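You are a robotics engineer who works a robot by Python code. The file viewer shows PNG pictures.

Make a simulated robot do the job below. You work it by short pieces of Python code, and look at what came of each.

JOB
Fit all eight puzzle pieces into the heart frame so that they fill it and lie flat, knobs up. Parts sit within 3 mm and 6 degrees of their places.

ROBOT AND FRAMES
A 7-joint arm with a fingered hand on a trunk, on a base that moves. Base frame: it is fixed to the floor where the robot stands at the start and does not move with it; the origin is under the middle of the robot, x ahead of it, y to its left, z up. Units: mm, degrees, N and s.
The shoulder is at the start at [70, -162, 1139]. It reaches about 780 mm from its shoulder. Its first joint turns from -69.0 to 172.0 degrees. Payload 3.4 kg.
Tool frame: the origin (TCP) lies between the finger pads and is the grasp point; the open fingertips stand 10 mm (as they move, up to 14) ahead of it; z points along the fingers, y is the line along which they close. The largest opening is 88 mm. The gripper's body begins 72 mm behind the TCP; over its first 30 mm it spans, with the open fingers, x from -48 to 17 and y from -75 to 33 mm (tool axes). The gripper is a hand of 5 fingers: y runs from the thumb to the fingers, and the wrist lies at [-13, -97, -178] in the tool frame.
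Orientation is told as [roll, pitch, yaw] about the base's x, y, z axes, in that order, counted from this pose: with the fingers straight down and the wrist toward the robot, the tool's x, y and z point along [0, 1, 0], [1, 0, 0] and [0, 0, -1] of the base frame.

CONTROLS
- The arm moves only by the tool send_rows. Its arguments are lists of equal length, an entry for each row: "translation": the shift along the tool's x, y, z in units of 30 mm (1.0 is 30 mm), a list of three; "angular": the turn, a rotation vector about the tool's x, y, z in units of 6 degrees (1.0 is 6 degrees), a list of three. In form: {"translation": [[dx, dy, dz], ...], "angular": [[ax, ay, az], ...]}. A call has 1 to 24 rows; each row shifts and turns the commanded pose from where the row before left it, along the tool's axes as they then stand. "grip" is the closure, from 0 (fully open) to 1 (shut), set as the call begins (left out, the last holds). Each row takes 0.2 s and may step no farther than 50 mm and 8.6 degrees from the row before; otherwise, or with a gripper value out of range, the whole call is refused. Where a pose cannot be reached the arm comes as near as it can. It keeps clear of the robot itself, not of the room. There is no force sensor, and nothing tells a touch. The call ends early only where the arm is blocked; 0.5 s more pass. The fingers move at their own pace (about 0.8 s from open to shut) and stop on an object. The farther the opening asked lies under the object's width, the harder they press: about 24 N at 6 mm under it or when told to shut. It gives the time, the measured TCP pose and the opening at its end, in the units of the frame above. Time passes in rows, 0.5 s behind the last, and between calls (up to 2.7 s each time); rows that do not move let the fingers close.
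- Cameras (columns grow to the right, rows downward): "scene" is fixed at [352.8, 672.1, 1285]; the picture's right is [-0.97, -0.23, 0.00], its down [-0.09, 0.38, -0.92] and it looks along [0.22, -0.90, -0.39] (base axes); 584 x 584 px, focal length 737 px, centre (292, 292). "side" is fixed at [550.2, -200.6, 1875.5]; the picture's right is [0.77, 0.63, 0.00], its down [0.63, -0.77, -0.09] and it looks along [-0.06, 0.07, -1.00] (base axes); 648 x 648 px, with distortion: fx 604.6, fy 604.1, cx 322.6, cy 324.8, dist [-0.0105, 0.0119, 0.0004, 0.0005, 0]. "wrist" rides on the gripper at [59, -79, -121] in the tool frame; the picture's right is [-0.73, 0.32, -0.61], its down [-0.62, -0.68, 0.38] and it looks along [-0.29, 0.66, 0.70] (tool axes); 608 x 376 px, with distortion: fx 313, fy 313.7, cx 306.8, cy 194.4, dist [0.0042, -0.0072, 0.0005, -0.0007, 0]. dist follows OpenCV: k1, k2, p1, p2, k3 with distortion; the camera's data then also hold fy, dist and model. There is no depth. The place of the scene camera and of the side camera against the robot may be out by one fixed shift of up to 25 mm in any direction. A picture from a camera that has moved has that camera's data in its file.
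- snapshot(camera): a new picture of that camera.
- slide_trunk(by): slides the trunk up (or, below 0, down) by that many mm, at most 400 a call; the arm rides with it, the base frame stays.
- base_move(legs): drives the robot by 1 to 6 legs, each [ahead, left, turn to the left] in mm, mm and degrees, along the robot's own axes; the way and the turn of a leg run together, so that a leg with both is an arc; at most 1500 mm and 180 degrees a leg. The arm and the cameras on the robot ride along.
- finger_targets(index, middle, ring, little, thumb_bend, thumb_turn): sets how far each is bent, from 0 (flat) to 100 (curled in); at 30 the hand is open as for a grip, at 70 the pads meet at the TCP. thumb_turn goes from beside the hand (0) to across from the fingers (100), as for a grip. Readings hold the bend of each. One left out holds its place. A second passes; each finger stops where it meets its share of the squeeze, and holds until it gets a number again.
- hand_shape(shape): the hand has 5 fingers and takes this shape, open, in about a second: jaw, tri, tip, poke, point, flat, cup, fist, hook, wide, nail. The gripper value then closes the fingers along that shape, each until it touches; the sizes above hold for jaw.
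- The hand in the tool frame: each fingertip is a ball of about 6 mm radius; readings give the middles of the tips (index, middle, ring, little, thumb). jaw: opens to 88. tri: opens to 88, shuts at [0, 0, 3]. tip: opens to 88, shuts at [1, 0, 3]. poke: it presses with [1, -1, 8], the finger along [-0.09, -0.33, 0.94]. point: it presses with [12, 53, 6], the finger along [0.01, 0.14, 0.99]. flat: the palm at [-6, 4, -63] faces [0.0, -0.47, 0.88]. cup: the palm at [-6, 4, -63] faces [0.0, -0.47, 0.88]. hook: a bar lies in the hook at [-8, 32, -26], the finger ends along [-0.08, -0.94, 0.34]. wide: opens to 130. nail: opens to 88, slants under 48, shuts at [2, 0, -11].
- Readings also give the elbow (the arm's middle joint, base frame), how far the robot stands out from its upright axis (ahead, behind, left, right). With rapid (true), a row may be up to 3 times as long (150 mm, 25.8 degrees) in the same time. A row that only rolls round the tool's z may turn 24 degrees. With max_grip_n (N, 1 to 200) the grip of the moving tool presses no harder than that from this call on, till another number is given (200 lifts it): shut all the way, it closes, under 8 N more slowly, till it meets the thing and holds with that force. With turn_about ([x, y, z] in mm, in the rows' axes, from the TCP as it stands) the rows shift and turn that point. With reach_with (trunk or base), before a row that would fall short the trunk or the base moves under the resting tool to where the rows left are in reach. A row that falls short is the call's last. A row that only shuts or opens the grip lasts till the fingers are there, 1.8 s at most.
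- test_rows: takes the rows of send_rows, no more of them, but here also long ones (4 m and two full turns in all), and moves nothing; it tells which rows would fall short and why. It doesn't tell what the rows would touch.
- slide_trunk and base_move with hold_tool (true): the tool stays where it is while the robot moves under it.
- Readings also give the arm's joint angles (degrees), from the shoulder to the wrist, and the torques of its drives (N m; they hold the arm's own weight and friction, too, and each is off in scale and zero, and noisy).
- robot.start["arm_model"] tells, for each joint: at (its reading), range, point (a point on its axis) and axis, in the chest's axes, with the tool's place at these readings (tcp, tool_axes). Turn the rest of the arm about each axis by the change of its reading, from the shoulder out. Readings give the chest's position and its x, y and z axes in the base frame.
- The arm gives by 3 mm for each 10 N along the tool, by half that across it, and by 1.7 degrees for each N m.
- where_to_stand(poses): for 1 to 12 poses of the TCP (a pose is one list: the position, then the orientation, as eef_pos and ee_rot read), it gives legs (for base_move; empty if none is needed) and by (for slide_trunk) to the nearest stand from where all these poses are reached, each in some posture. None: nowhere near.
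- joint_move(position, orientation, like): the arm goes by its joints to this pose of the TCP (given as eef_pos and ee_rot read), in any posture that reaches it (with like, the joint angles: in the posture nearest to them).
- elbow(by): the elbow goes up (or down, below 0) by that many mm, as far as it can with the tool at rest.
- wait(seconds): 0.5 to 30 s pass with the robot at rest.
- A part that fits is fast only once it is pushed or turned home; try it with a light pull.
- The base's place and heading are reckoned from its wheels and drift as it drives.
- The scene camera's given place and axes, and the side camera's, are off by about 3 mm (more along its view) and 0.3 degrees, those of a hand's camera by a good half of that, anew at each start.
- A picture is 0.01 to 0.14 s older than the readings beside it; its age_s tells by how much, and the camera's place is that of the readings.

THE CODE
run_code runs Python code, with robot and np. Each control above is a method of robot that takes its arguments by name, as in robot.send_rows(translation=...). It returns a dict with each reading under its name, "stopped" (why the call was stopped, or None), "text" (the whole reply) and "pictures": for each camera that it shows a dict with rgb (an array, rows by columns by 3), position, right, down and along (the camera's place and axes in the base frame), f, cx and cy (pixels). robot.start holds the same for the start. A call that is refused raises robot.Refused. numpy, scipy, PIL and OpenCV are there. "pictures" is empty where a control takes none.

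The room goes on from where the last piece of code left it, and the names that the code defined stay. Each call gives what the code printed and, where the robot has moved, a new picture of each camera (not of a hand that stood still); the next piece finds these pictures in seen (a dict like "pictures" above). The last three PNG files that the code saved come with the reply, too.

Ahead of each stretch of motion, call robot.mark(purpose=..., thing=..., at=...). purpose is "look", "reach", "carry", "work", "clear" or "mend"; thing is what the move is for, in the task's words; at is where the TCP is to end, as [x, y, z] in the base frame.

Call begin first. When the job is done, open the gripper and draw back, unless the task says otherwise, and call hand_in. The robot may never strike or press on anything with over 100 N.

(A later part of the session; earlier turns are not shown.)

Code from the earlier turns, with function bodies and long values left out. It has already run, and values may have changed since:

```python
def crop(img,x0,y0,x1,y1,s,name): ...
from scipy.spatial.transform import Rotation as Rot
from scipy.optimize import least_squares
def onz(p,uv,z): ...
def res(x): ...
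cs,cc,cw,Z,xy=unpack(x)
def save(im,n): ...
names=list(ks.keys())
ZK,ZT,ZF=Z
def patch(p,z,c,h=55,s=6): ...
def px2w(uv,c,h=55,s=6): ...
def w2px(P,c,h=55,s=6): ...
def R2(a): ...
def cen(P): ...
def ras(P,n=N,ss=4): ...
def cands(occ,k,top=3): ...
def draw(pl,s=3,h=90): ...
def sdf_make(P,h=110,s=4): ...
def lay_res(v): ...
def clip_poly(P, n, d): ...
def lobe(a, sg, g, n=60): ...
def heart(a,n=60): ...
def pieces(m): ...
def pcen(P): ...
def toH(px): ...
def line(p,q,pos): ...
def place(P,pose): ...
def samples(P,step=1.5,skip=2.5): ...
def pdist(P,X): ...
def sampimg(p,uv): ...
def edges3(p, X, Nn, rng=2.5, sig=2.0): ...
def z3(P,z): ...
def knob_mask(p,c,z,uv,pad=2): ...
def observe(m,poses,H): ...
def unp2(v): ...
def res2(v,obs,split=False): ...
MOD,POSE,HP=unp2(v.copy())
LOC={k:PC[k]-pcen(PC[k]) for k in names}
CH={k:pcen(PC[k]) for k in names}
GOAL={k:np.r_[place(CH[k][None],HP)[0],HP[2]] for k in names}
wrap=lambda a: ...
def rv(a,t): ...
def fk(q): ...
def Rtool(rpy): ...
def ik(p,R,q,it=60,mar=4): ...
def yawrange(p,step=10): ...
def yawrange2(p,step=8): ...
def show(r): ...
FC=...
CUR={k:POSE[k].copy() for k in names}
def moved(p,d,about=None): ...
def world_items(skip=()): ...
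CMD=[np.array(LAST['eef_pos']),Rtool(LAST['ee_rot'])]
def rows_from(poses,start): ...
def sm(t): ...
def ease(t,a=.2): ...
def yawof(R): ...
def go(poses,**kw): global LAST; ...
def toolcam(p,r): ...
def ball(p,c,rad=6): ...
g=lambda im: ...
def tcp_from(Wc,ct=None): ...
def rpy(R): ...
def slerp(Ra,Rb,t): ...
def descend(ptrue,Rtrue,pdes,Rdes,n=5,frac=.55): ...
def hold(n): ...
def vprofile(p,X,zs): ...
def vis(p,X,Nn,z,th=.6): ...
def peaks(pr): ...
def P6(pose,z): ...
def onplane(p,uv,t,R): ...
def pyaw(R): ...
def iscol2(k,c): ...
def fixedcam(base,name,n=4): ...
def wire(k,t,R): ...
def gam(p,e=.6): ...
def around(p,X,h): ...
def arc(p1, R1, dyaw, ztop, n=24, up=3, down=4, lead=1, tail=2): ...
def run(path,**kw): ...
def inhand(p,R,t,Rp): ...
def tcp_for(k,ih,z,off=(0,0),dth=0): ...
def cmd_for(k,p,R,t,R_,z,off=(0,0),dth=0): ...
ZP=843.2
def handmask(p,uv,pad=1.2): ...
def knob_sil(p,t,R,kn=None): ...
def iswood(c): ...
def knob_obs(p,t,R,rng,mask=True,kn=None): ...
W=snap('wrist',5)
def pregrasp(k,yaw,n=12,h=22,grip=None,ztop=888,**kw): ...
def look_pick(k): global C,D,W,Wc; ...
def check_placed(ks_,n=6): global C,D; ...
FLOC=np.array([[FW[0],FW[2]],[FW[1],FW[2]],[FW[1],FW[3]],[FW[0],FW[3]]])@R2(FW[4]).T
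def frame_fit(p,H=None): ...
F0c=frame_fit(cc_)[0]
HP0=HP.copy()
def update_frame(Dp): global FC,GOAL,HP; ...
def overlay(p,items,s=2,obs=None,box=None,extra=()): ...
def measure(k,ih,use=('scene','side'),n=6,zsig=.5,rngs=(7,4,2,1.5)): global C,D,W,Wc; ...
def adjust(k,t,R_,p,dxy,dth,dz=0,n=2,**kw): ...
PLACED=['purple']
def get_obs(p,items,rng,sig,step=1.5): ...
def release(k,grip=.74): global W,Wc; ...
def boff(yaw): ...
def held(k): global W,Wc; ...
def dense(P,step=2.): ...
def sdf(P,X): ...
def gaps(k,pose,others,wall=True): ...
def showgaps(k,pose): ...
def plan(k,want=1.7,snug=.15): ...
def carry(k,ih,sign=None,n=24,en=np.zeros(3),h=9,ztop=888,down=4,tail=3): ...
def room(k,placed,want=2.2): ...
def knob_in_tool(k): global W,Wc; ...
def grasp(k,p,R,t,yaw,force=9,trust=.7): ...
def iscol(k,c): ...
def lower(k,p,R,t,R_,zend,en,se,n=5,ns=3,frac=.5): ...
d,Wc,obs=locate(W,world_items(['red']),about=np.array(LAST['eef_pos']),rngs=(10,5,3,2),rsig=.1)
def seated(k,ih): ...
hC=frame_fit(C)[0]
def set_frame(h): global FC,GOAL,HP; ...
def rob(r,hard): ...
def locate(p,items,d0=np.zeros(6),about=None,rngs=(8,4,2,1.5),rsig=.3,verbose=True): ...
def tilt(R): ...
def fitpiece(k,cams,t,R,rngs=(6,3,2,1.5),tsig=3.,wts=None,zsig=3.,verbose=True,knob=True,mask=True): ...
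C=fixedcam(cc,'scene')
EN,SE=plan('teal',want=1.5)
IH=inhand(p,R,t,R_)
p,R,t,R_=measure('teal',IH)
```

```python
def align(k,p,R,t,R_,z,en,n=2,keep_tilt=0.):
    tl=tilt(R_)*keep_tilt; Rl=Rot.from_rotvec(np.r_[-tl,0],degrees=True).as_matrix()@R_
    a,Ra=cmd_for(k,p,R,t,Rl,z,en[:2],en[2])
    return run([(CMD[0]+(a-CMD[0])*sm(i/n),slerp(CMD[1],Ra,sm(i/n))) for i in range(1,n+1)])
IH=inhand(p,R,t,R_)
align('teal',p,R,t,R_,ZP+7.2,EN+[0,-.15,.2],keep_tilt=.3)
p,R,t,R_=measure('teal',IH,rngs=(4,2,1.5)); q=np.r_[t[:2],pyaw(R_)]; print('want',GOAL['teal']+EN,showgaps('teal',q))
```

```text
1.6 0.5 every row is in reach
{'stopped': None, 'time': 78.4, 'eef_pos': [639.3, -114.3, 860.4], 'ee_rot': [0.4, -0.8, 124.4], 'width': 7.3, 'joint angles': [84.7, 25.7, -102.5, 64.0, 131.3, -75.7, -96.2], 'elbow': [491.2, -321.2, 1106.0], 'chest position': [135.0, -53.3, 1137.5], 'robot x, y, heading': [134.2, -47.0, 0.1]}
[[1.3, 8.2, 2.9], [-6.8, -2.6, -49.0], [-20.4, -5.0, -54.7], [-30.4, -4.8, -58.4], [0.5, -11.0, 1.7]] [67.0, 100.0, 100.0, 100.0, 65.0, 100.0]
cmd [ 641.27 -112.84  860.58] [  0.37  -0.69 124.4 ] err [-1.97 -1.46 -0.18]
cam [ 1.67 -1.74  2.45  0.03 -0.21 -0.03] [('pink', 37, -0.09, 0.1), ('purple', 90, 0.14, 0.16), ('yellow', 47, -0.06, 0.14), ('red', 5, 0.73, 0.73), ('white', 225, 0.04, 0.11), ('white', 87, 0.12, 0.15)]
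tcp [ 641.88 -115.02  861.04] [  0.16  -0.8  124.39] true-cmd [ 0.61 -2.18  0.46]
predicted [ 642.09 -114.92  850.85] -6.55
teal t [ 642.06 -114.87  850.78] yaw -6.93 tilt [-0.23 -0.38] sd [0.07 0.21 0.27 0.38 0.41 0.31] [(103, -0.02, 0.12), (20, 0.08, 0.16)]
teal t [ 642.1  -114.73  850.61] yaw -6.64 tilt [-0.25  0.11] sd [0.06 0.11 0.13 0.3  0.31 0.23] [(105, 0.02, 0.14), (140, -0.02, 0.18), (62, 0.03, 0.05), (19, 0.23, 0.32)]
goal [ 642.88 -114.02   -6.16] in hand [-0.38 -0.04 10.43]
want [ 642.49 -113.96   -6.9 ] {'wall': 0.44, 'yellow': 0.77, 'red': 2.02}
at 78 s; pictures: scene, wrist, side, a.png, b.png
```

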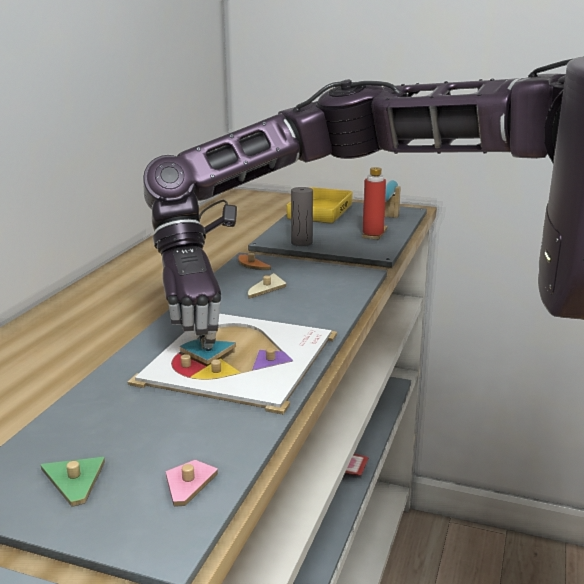

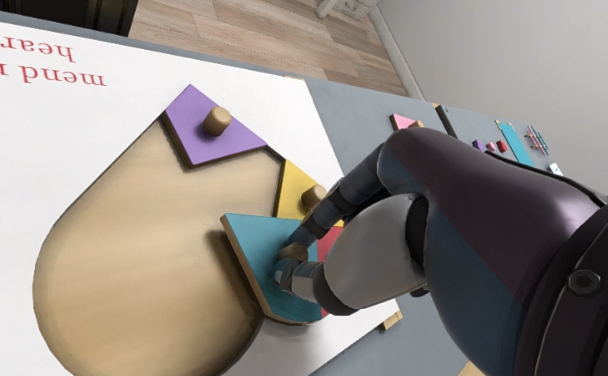

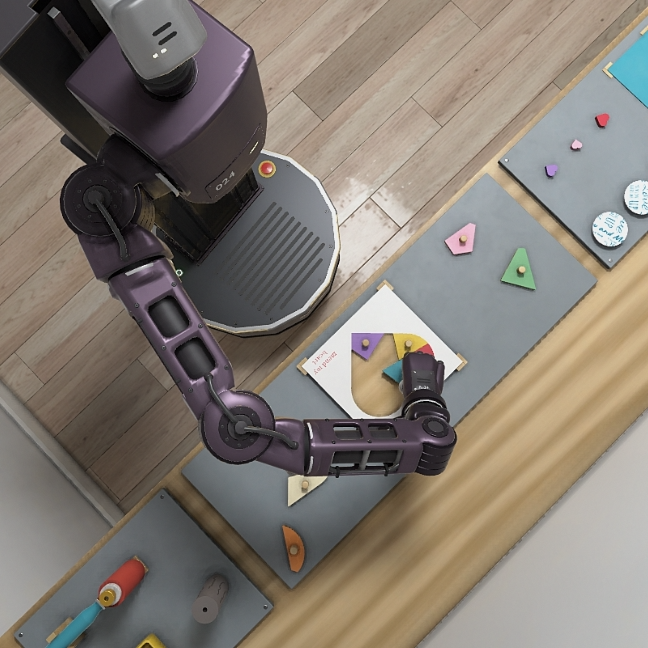

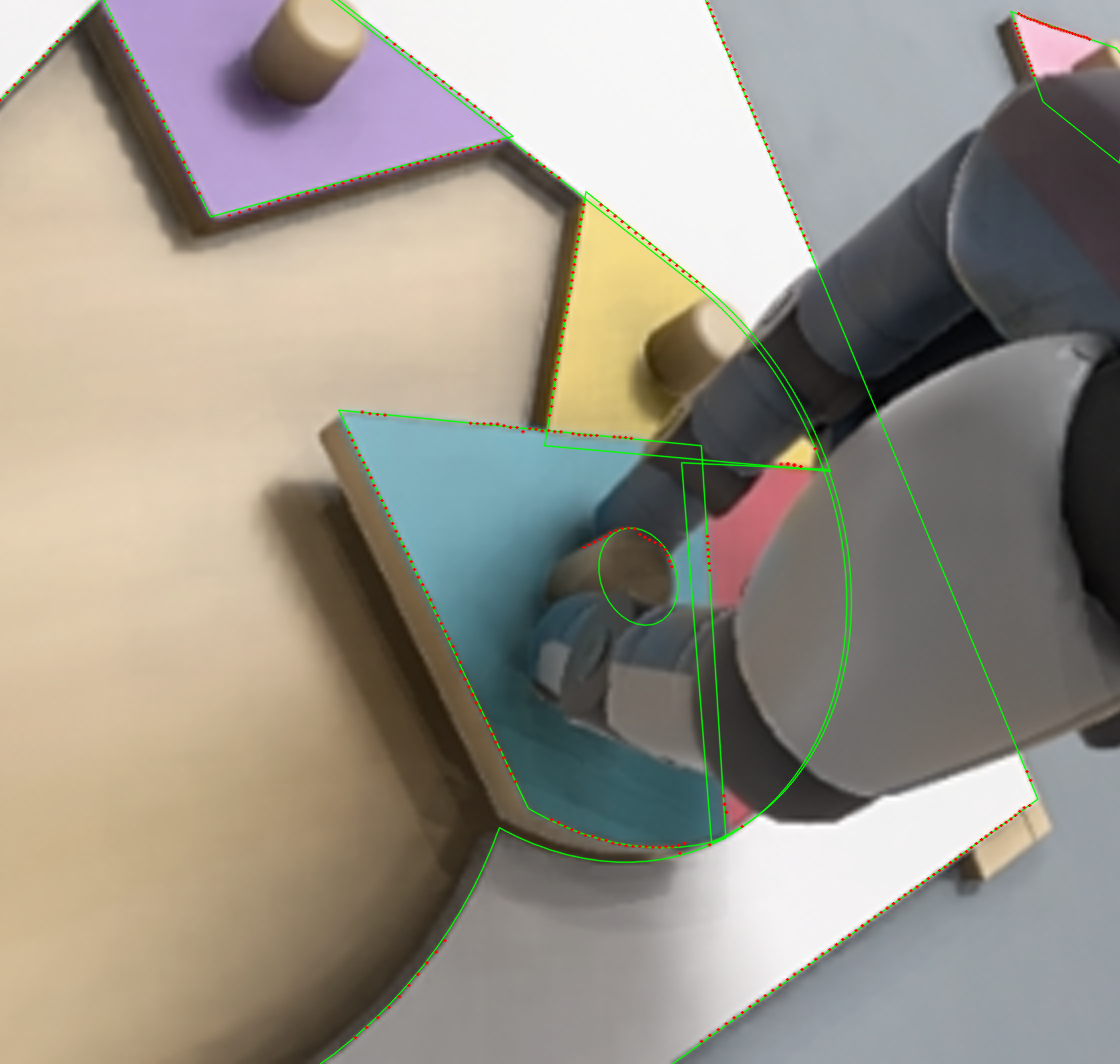

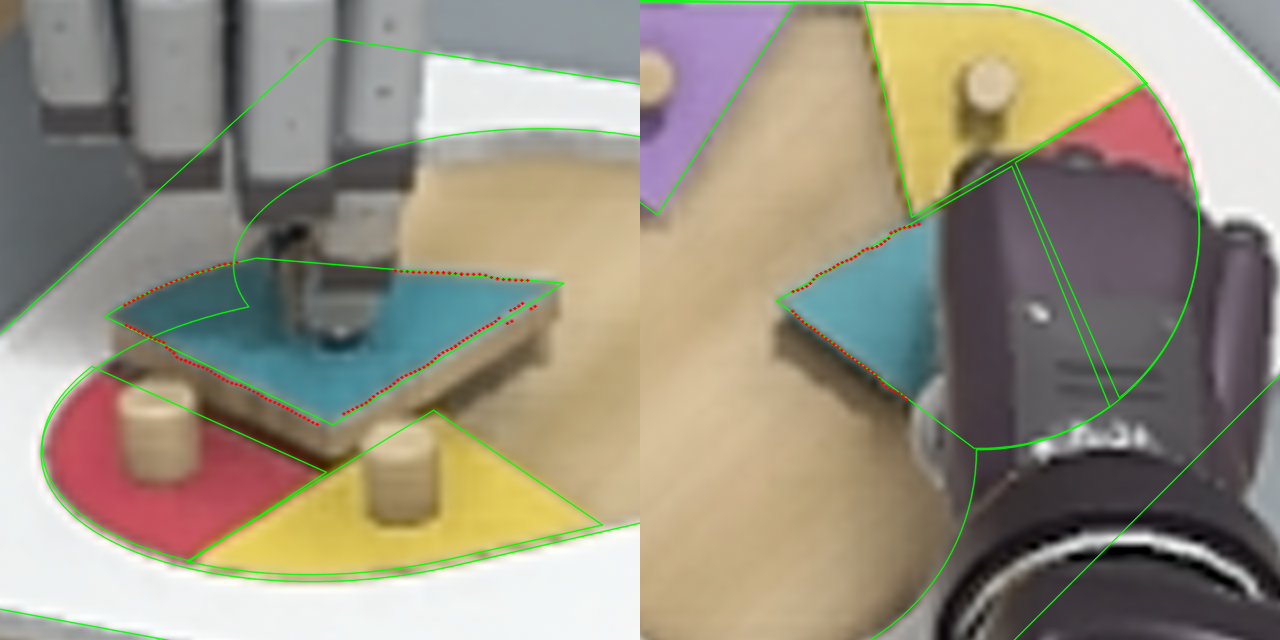

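```python
def insert(k,p,R,t,R_,en,zend,gain=.8,n=4):
    Rl=Rot.from_euler('z',pyaw(R_),degrees=True).as_matrix()
    a,Ra=cmd_for(k,p,R,t,Rl,zend,en[:2],en[2]); d=a-CMD[0]; zs_=[.08,.35,.75,1.]
    return run([(CMD[0]+np.r_[d[:2]*gain,d[2]*z],Ra) for z in zs_])
IH=inhand(p,R,t,R_)
insert('teal',p,R,t,R_,EN,ZP)
p,R,t,R_=seated('teal',IH)
```

```text
0.3 3.0 every row is in reach
{'stopped': None, 'time': 79.5, 'eef_pos': [641.7, -112.3, 853.0], 'ee_rot': [0.4, -0.8, 124.4], 'width': 7.3, 'joint angles': [83.8, 25.0, -102.3, 62.8, 130.9, -75.5, -96.7], 'elbow': [492.8, -320.5, 1101.2], 'chest position': [135.1, -53.2, 1137.5], 'robot x, y, heading': [134.2, -47.0, 0.1]}
[[1.3, 8.2, 2.9], [-6.8, -2.6, -49.0], [-20.4, -5.0, -54.7], [-30.4, -4.8, -58.4], [0.5, -11.0, 1.7]] [67.0, 100.0, 100.0, 100.0, 65.0, 100.0]
cmd [ 641.58 -112.22  853.17] [  0.37  -0.69 124.14] err [ 0.12 -0.08 -0.17]
cam [ 1.94 -2.98  0.28  0.02 -0.13 -0.03] [('pink', 43, -0.07, 0.08), ('purple', 89, 0.15, 0.18), ('yellow', 55, -0.06, 0.13), ('red', 4, 0.11, 0.74), ('white', 225, 0.02, 0.09), ('white', 89, 0.15, 0.19)]
tcp [ 642.85 -112.77  853.86] [  0.21  -0.81 124.37] true-cmd [ 1.27 -0.55  0.69]
predicted [ 643.07 -112.49  843.43] -6.67
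teal t [ 643.03 -112.8   843.7 ] yaw -7.19 tilt [-0.52 -0.83] sd [0.07 0.22 0.28 0.39 0.39 0.3 ] [(107, 0.0, 0.12), (20, 0.05, 0.1)]
teal t [ 643.04 -112.73  843.6 ] yaw -6.93 tilt [-0.53 -0.44] sd [0.07 0.13 0.17 0.3  0.34 0.26] [(108, -0.01, 0.11), (46, -0.07, 0.12), (62, -0.01, 0.07), (20, 0.08, 0.17)]
goal [ 642.88 -114.02   -6.16] in hand [-0.22 -0.22 10.26]
teal t [ 643.08 -112.42  843.2 ] yaw -6.81 tilt [-0. -0.] sd [0.06 0.06 0.01 0.01 0.01 0.18] [(108, -0.05, 0.16), (45, 0.16, 0.16), (62, 0.03, 0.12), (20, 0.23, 0.28)]
flat - goal [ 0.2   1.6  -0.65] {'wall': 0.54, 'yellow': 0.92, 'red': -0.5}
at 80 s; pictures: scene, wrist, side, a.png, b.png
```

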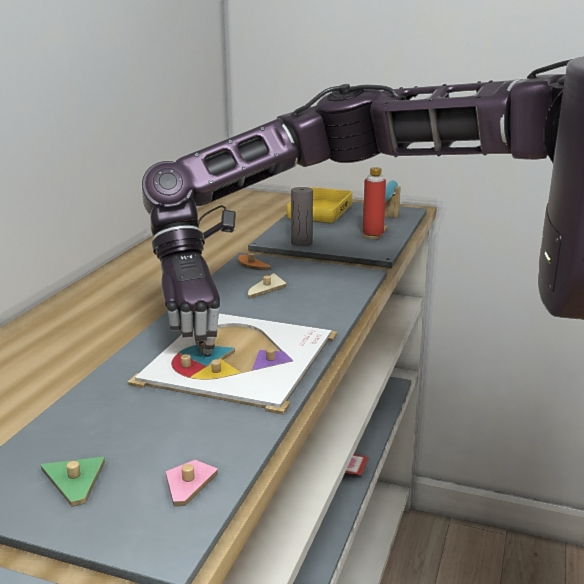

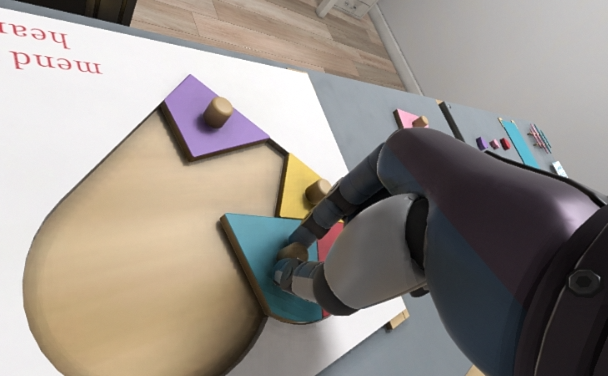

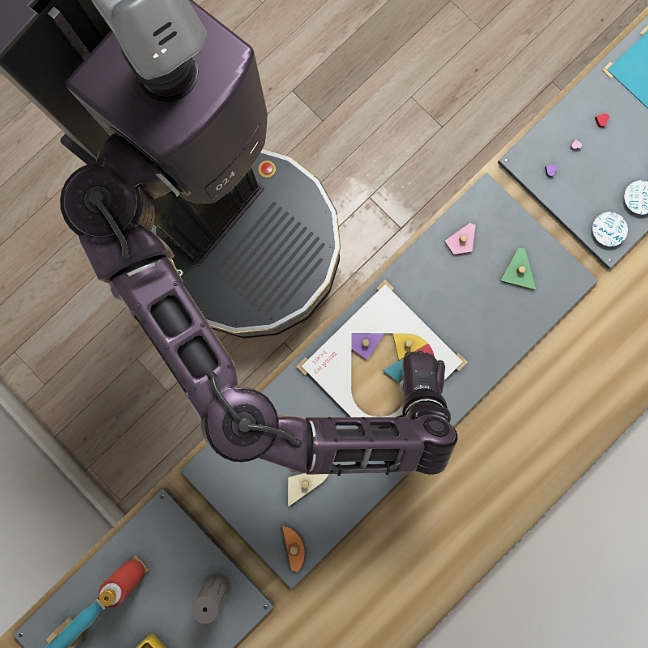

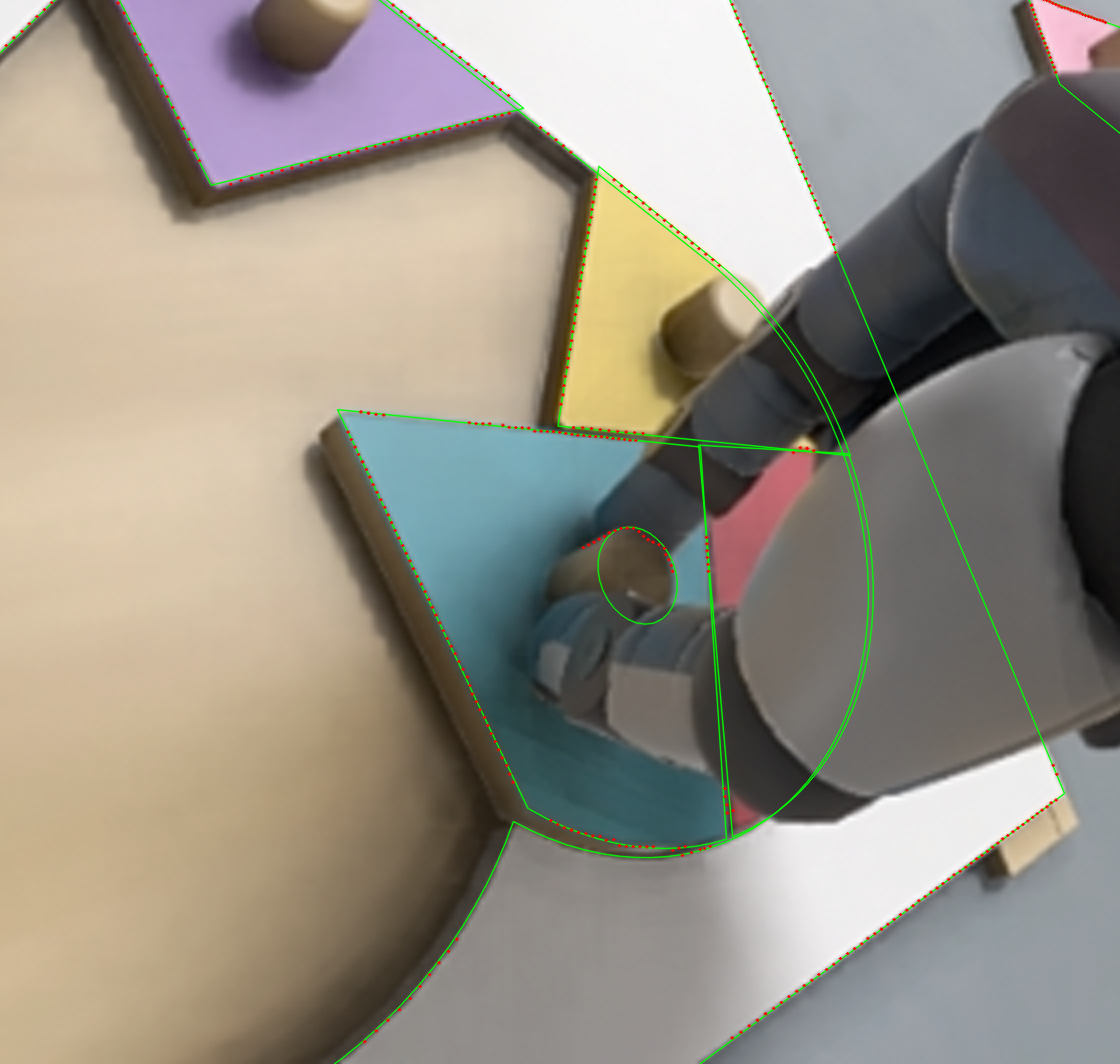

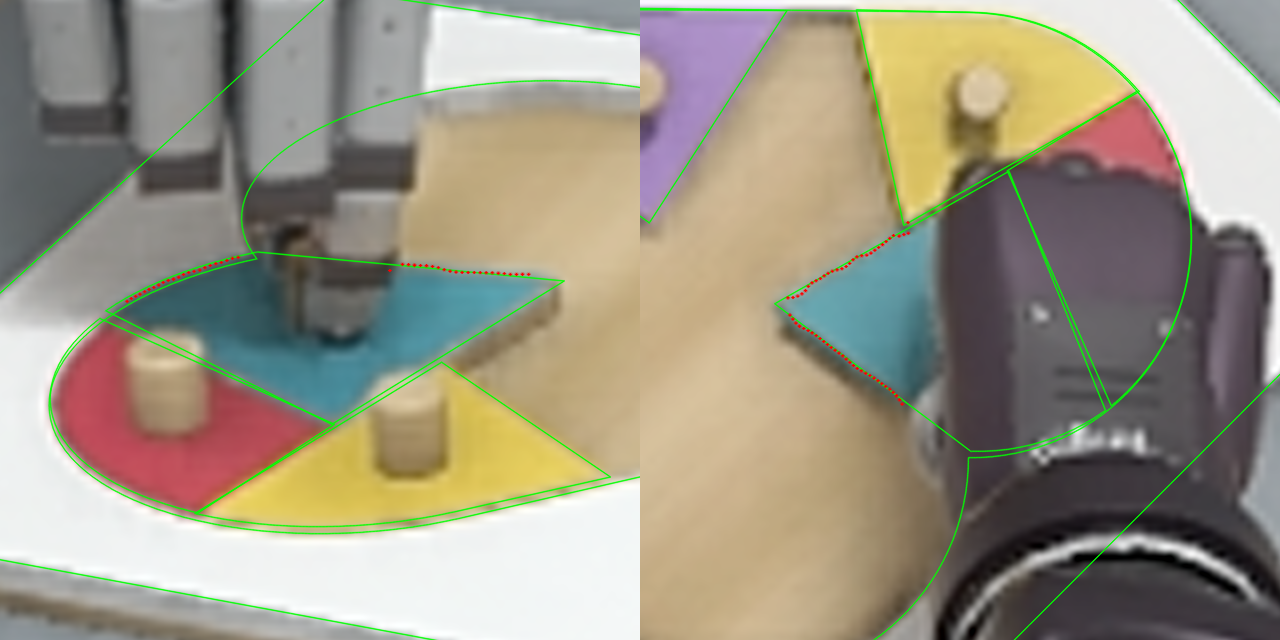

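```python
adjust('teal',t,R_,p,(.55,0),1.5,-.2)
release('teal')
BOFF=np.array([.4,-1.,.7])
p,R,t,R_=pregrasp('cream',75,n=12,h=20)
o=check_placed(PLACED); update_frame(D)
```

```text
0.7 0.3 every row is in reach
{'stopped': None, 'time': 80.4, 'eef_pos': [641.4, -113.1, 851.4], 'ee_rot': [0.4, -0.9, 125.7], 'width': 7.3, 'joint angles': [83.6, 24.6, -102.1, 61.8, 130.9, -76.7, -98.1], 'elbow': [492.6, -314.1, 1099.7], 'chest position': [135.0, -53.2, 1137.5], 'robot x, y, heading': [134.2, -47.0, 0.1]}
[[1.3, 8.2, 2.9], [-6.8, -2.6, -49.0], [-20.4, -5.0, -54.7], [-30.4, -4.8, -58.4], [0.5, -11.0, 1.7]] [67.0, 100.0, 100.0, 100.0, 65.0, 100.0]
cmd [ 642.13 -112.22  852.97] [  0.37  -0.69 125.64] err [-0.73 -0.88 -1.57]
{'stopped': None, 'time': 82.0, 'eef_pos': [641.3, -113.2, 851.4], 'ee_rot': [0.4, -0.9, 125.7], 'width': 23.6, 'joint angles': [83.7, 24.6, -102.1, 61.9, 130.9, -76.7, -98.0], 'elbow': [492.6, -314.1, 1099.7], 'chest position': [135.0, -53.2, 1137.5], 'robot x, y, heading': [134.2, -47.0, 0.1]}
[[0.3, 17.9, 4.1], [-6.8, -2.9, -40.5], [-20.5, -6.3, -48.0], [-31.0, -6.2, -53.1], [0.5, -18.1, 2.6]] [58.0, 93.0, 96.0, 97.0, 59.0, 100.0]
cmd [ 642.13 -112.22  852.97] [  0.37  -0.69 125.64] err [-0.83 -0.98 -1.57]
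cam [ 2.72 -4.22  2.2  -0.04 -0.15  0.02] [('pink', 37, -0.09, 0.09), ('purple', 89, 0.12, 0.16), ('yellow', 53, -0.05, 0.1), ('red', 5, -0.74, 0.85), ('white', 224, 0.02, 0.11), ('white', 67, 0.16, 0.18)]
[ 643.01 -114.2   853.8 ] [  0.2   -0.9  125.61]
teal t [ 643.21 -114.07  843.2 ] yaw -7.09 tilt [ 0. -0.] sd [0.06 0.07 0.01 0.01 0.01 0.19] [(90, 0.05, 0.13), (20, 0.12, 0.16)]
goal [ 642.88 -114.02   -6.16]
6.3 31.8 every row is in reach
{'stopped': None, 'time': 85.5, 'eef_pos': [629.8, -361.7, 869.4], 'ee_rot': [0.1, 0.4, 75.2], 'width': 23.1, 'joint angles': [87.5, 63.4, -105.3, 74.9, 131.4, -60.9, -79.4], 'elbow': [365.8, -475.8, 1125.6], 'chest position': [133.7, -54.4, 1140.4], 'robot x, y, heading': [134.2, -47.0, 0.1]}
[[0.3, 17.9, 4.1], [-6.8, -2.9, -40.5], [-21.0, -5.5, -46.9], [-30.3, -6.7, -52.1], [0.5, -18.1, 2.6]] [58.0, 93.0, 95.0, 96.0, 59.0, 100.0]
cmd [ 629.77 -362.77  868.77] [-0. -0. 75.] err [0.03 1.07 0.63]
cam [ 1.45 -1.06  1.18 -0.07 -0.04  0.08] [('teal', 103, 0.14, 0.17), ('yellow', 43, -0.14, 0.2), ('red', 74, 0.37, 0.45), ('cream', 100, -0.08, 0.09), ('white', 268, 0.01, 0.08), ('white', 75, 0.03, 0.16)]
tcp [ 630.72 -362.77  870.75] [-0.02  0.27 75.34] true-cmd [ 0.94 -0.    1.99]
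cream t [ 630.13 -363.74  839.16] yaw 119.66 tilt [-0.  0.] sd [0.04 0.05 0.01 0.01 0.01 0.08] [(184, -0.13, 0.14), (59, -0.08, 0.16)]
model [ 630.17 -363.77 -240.29]
purple t [ 558.26 -118.04  843.2 ] yaw -5.43 tilt [0. 0.] sd [0.14 0.15 0.01 0.01 0.01 0.47] [(146, -0.02, 0.08)]
   goal [ 559.21 -117.77   -6.16] cur [ 558.65 -118.05   -5.8 ]
yellow t [615.1  -73.01 843.2 ] yaw -6.87 tilt [-0.  0.] sd [0.15 0.15 0.01 0.01 0.01 0.43] [(154, -0.18, 0.19)]
   goal [614.74 -73.93  -6.16] cur [615.15 -73.1   -6.8 ]
red t [655.75 -77.26 843.2 ] yaw -3.57 tilt [ 0. -0.] sd [0.16 0.18 0.01 0.01 0.01 0.47] [(146, 0.08, 0.15)]
   goal [656.24 -78.34  -6.16] cur [656.  -77.5  -4.9]
teal t [ 643.46 -114.05  843.2 ] yaw -7.14 tilt [ 0. -0.] sd [0.14 0.12 0.01 0.01 0.01 0.38] [(171, 0.01, 0.08)]
   goal [ 642.88 -114.02   -6.16] cur [ 643.21 -114.07   -7.09]
frame [ 595.76 -126.3    -6.14] 753
at 86 s; pictures: scene, wrist, side, c.png, a.png, b.png
```

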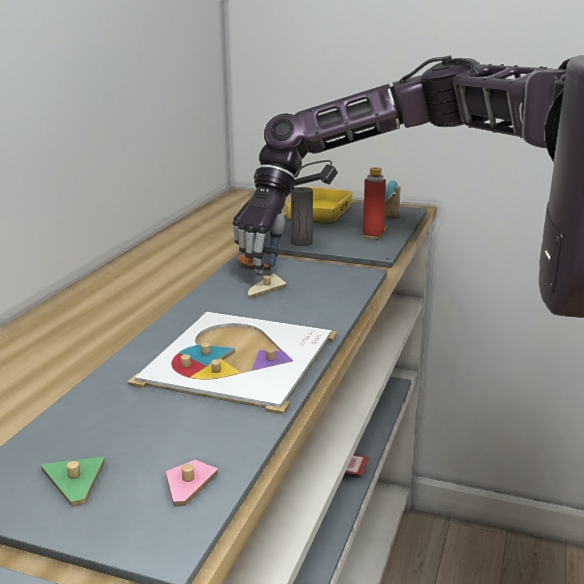

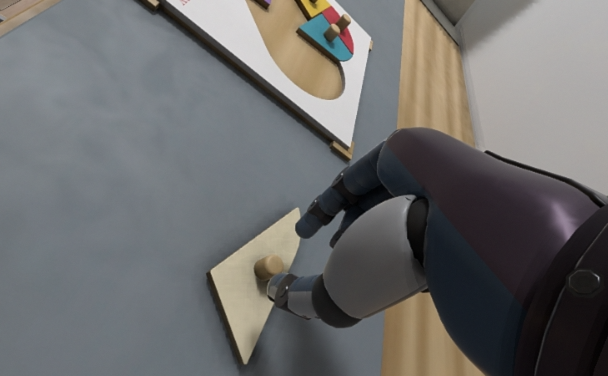

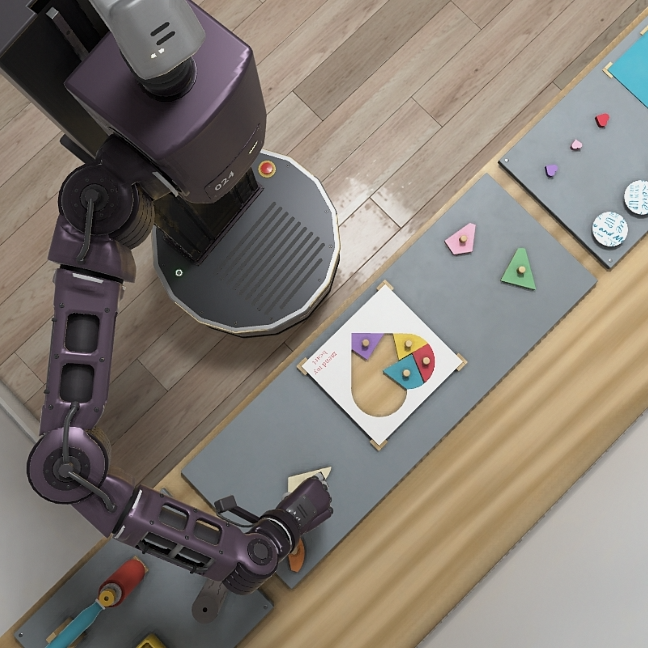

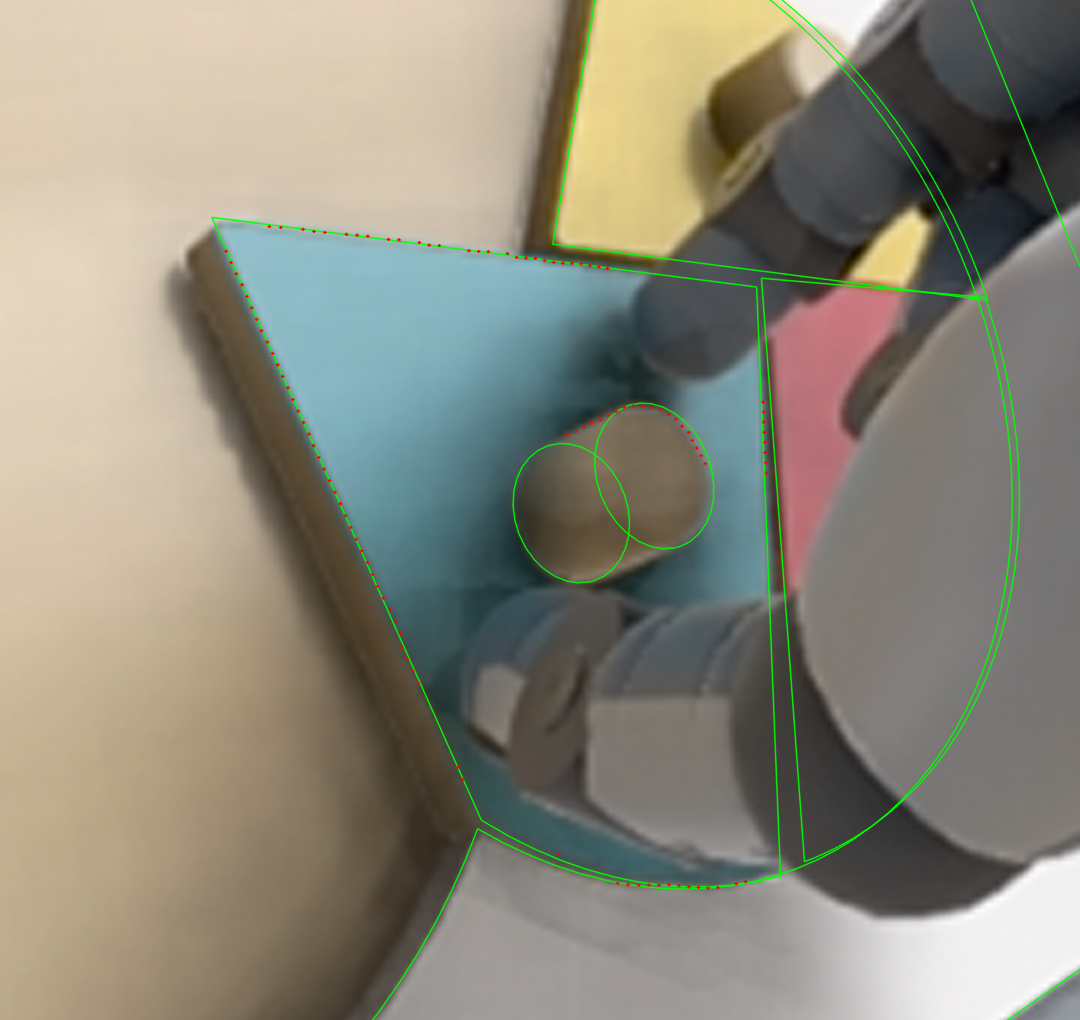

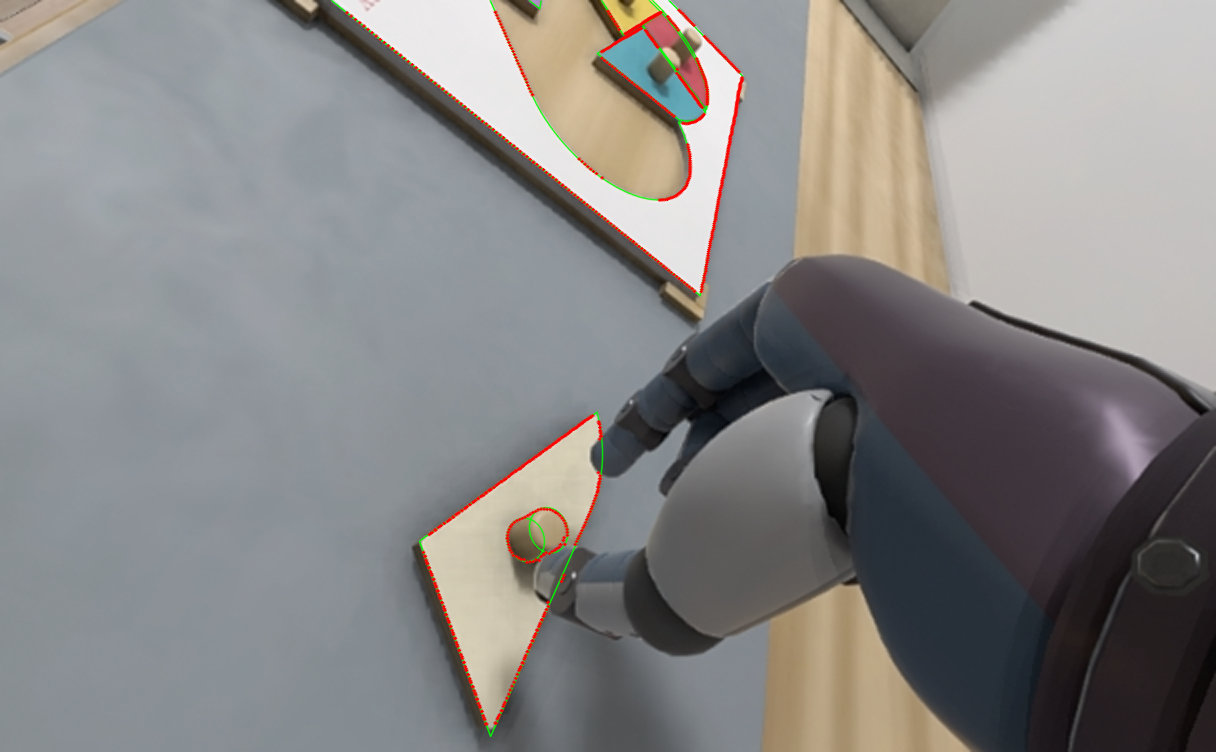

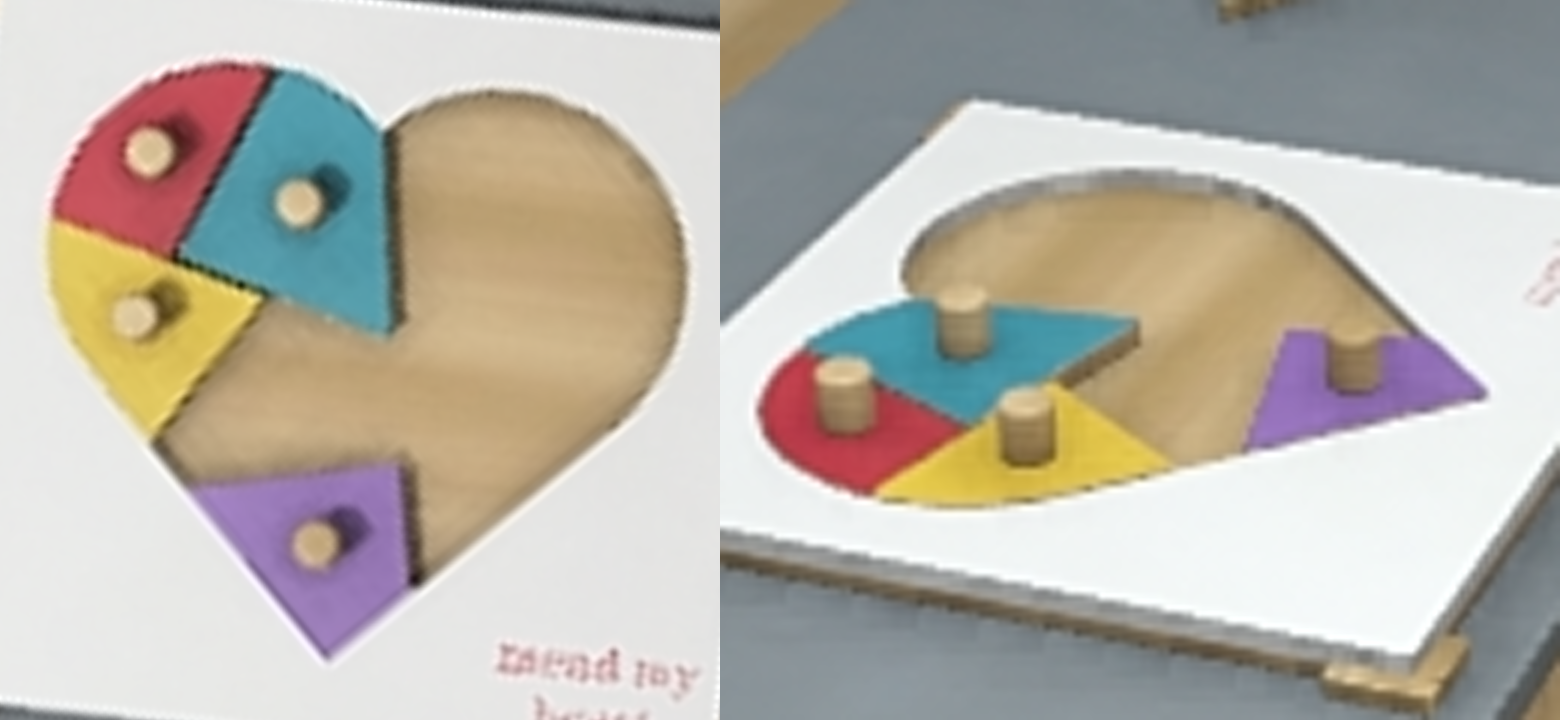

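```python
CUR['teal']=np.array([643.35,-114.05,-7.1]); CUR['red']=np.array([655.9,-77.3,-4.2]); CUR['purple']=np.array([558.5,-118.0,-5.7])
b=['purple','yellow','red','teal']
print(room('pink',b),room('pink',b+['cream']))
KOFF=np.array([-.4,.3,0])
p,R,t,R_=grasp('cream',p,R,t,75)
EN,SE=plan('cream',want=1.6)
```

```text
(array([-0.17, -0.71, -0.41]), 0.98) (array([ 0.18,  0.01, -1.42]), 0.67)
0.2 7.4 every row is in reach
{'stopped': None, 'time': 86.6, 'eef_pos': [628.0, -363.4, 847.7], 'ee_rot': [0.4, -0.3, 74.8], 'width': 23.3, 'joint angles': [83.8, 62.6, -104.5, 73.1, 132.7, -59.2, -82.0], 'elbow': [368.4, -474.4, 1115.4], 'chest position': [133.6, -54.3, 1140.4], 'robot x, y, heading': [134.2, -47.0, 0.1]}
[[0.3, 17.9, 4.1], [-6.8, -2.9, -40.5], [-21.0, -5.5, -46.9], [-30.3, -6.7, -52.1], [0.5, -18.1, 2.6]] [59.0, 93.0, 95.0, 96.0, 59.0, 100.0]
cmd [ 628.89 -363.75  847.86] [ 0.03 -0.27 74.66] err [-0.89  0.35 -0.16]
knob in tool [-0.75 -0.33  2.12] tcp [ 629.45 -363.2   848.79] [ 0.27 -0.36 74.93] true-cmd [0.57 0.56 0.93]
{'stopped': None, 'time': 88.4, 'eef_pos': [627.7, -363.8, 847.6], 'ee_rot': [0.4, -0.2, 74.8], 'width': 6.5, 'joint angles': [83.8, 62.6, -104.5, 73.0, 132.7, -59.2, -82.0], 'elbow': [368.4, -474.4, 1115.4], 'chest position': [133.4, -54.3, 1140.4], 'robot x, y, heading': [134.2, -47.0, 0.1]}
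[[0.6, 6.3, 3.7], [-7.5, -3.4, -44.8], [-19.6, -6.3, -51.3], [-30.1, -7.2, -56.0], [0.5, -13.1, 1.7]] [69.0, 97.0, 99.0, 100.0, 65.0, 100.0]
cmd [ 628.89 -363.75  847.86] [ 0.03 -0.27 74.66] err [-1.19 -0.05 -0.26]
cam [ 1.27 -0.77  1.99  0.   -0.03  0.05] [('teal', 77, 0.14, 0.15), ('red', 39, -0.16, 0.5), ('white', 243, 0.01, 0.06), ('white', 62, 0.03, 0.13)]
closed [ 629.26 -363.69  848.69] [ 0.28 -0.32 74.92]
cream t [ 629.83 -365.49  838.89] yaw 119.71 tilt [0.27 0.51] sd [0.14 0.14 0.23 0.4  0.43 0.14] [(155, -0.1, 0.12), (17, 0.16, 0.16)]
in hand [-1.07 -1.64  9.79]
entry [ 2.74 -0.09  1.35] {'wall': 1.52, 'purple': 1.53}
seat [-0.62  0.33 -0.01] {'wall': 0.25, 'purple': 0.44} {'pink': 0.72, 'green': 1.57, 'orange': 1.57}
at 88 s; pictures: scene, wrist, side, a.png
```

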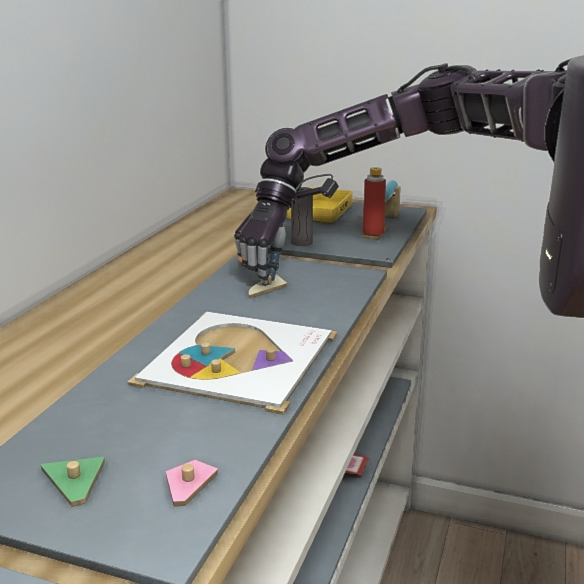

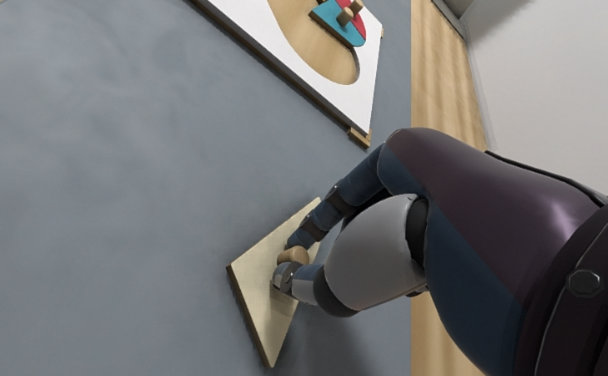

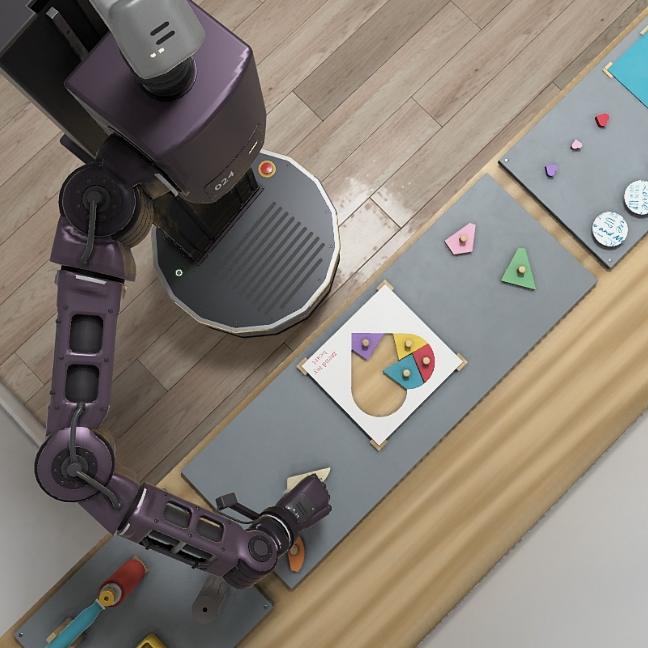

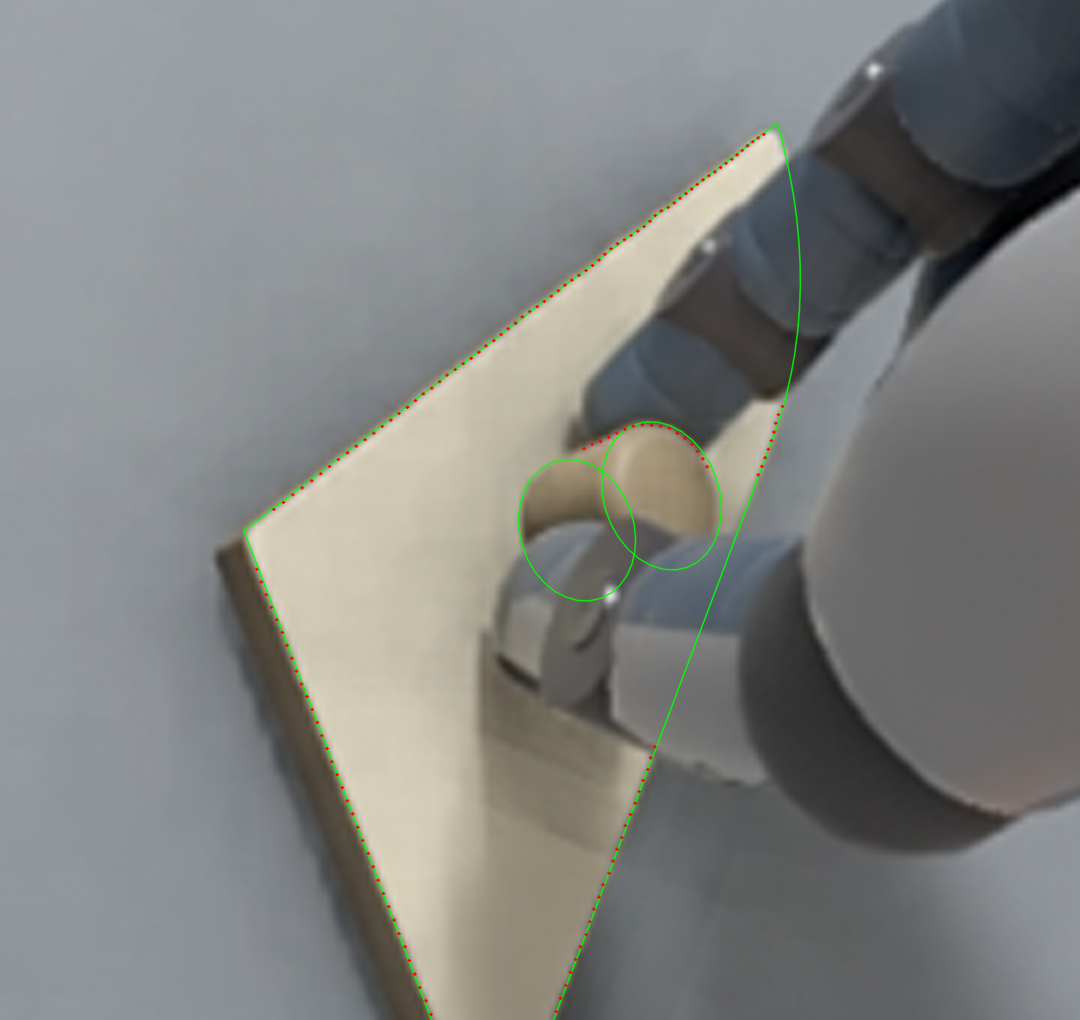

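```python
Wa=W; ih0=inhand(p,R,t,R_)
r=robot.wait(seconds=1.0); show(r); LAST=r
p,R,t,R_=held('cream'); print(inhand(p,R,t,R_)[0]-ih0[0])
df=np.clip(128+3*(W['avg']-Wa['avg']),0,255).astype(np.uint8); crop(df,210,185,350,345,5,'b.png');
```

```text
{'stopped': None, 'time': 89.4, 'eef_pos': [627.9, -363.6, 847.6], 'ee_rot': [0.4, -0.2, 74.8], 'width': 6.5, 'joint angles': [83.8, 62.6, -104.5, 73.0, 132.7, -59.2, -82.0], 'elbow': [368.4, -474.4, 1115.4], 'chest position': [133.5, -54.3, 1140.4], 'robot x, y, heading': [134.2, -47.0, 0.1]}
[[2.1, 6.8, 3.1], [-7.7, -1.5, -49.2], [-21.4, -5.7, -54.6], [-31.2, -5.2, -58.9], [0.3, -11.6, 2.1]] [69.0, 100.0, 100.0, 100.0, 65.0, 100.0]
cam [ 1.28 -0.8   2.02  0.   -0.03  0.05] [('teal', 77, 0.12, 0.13), ('red', 40, -0.17, 0.54), ('white', 243, 0.01, 0.07), ('white', 62, 0.04, 0.13)]
closed [ 629.37 -363.59  848.73] [ 0.28 -0.32 74.93]
cream t [ 629.97 -365.37  838.91] yaw 119.80 tilt [0.27 0.52] sd [0.14 0.14 0.23 0.4  0.43 0.14] [(155, -0.08, 0.12), (17, 0.16, 0.16)]
in hand [-1.09 -1.61  9.8 ]
[-0.02  0.03  0.01]
at 89 s; pictures: scene, wrist, side, a.png, b.png
```

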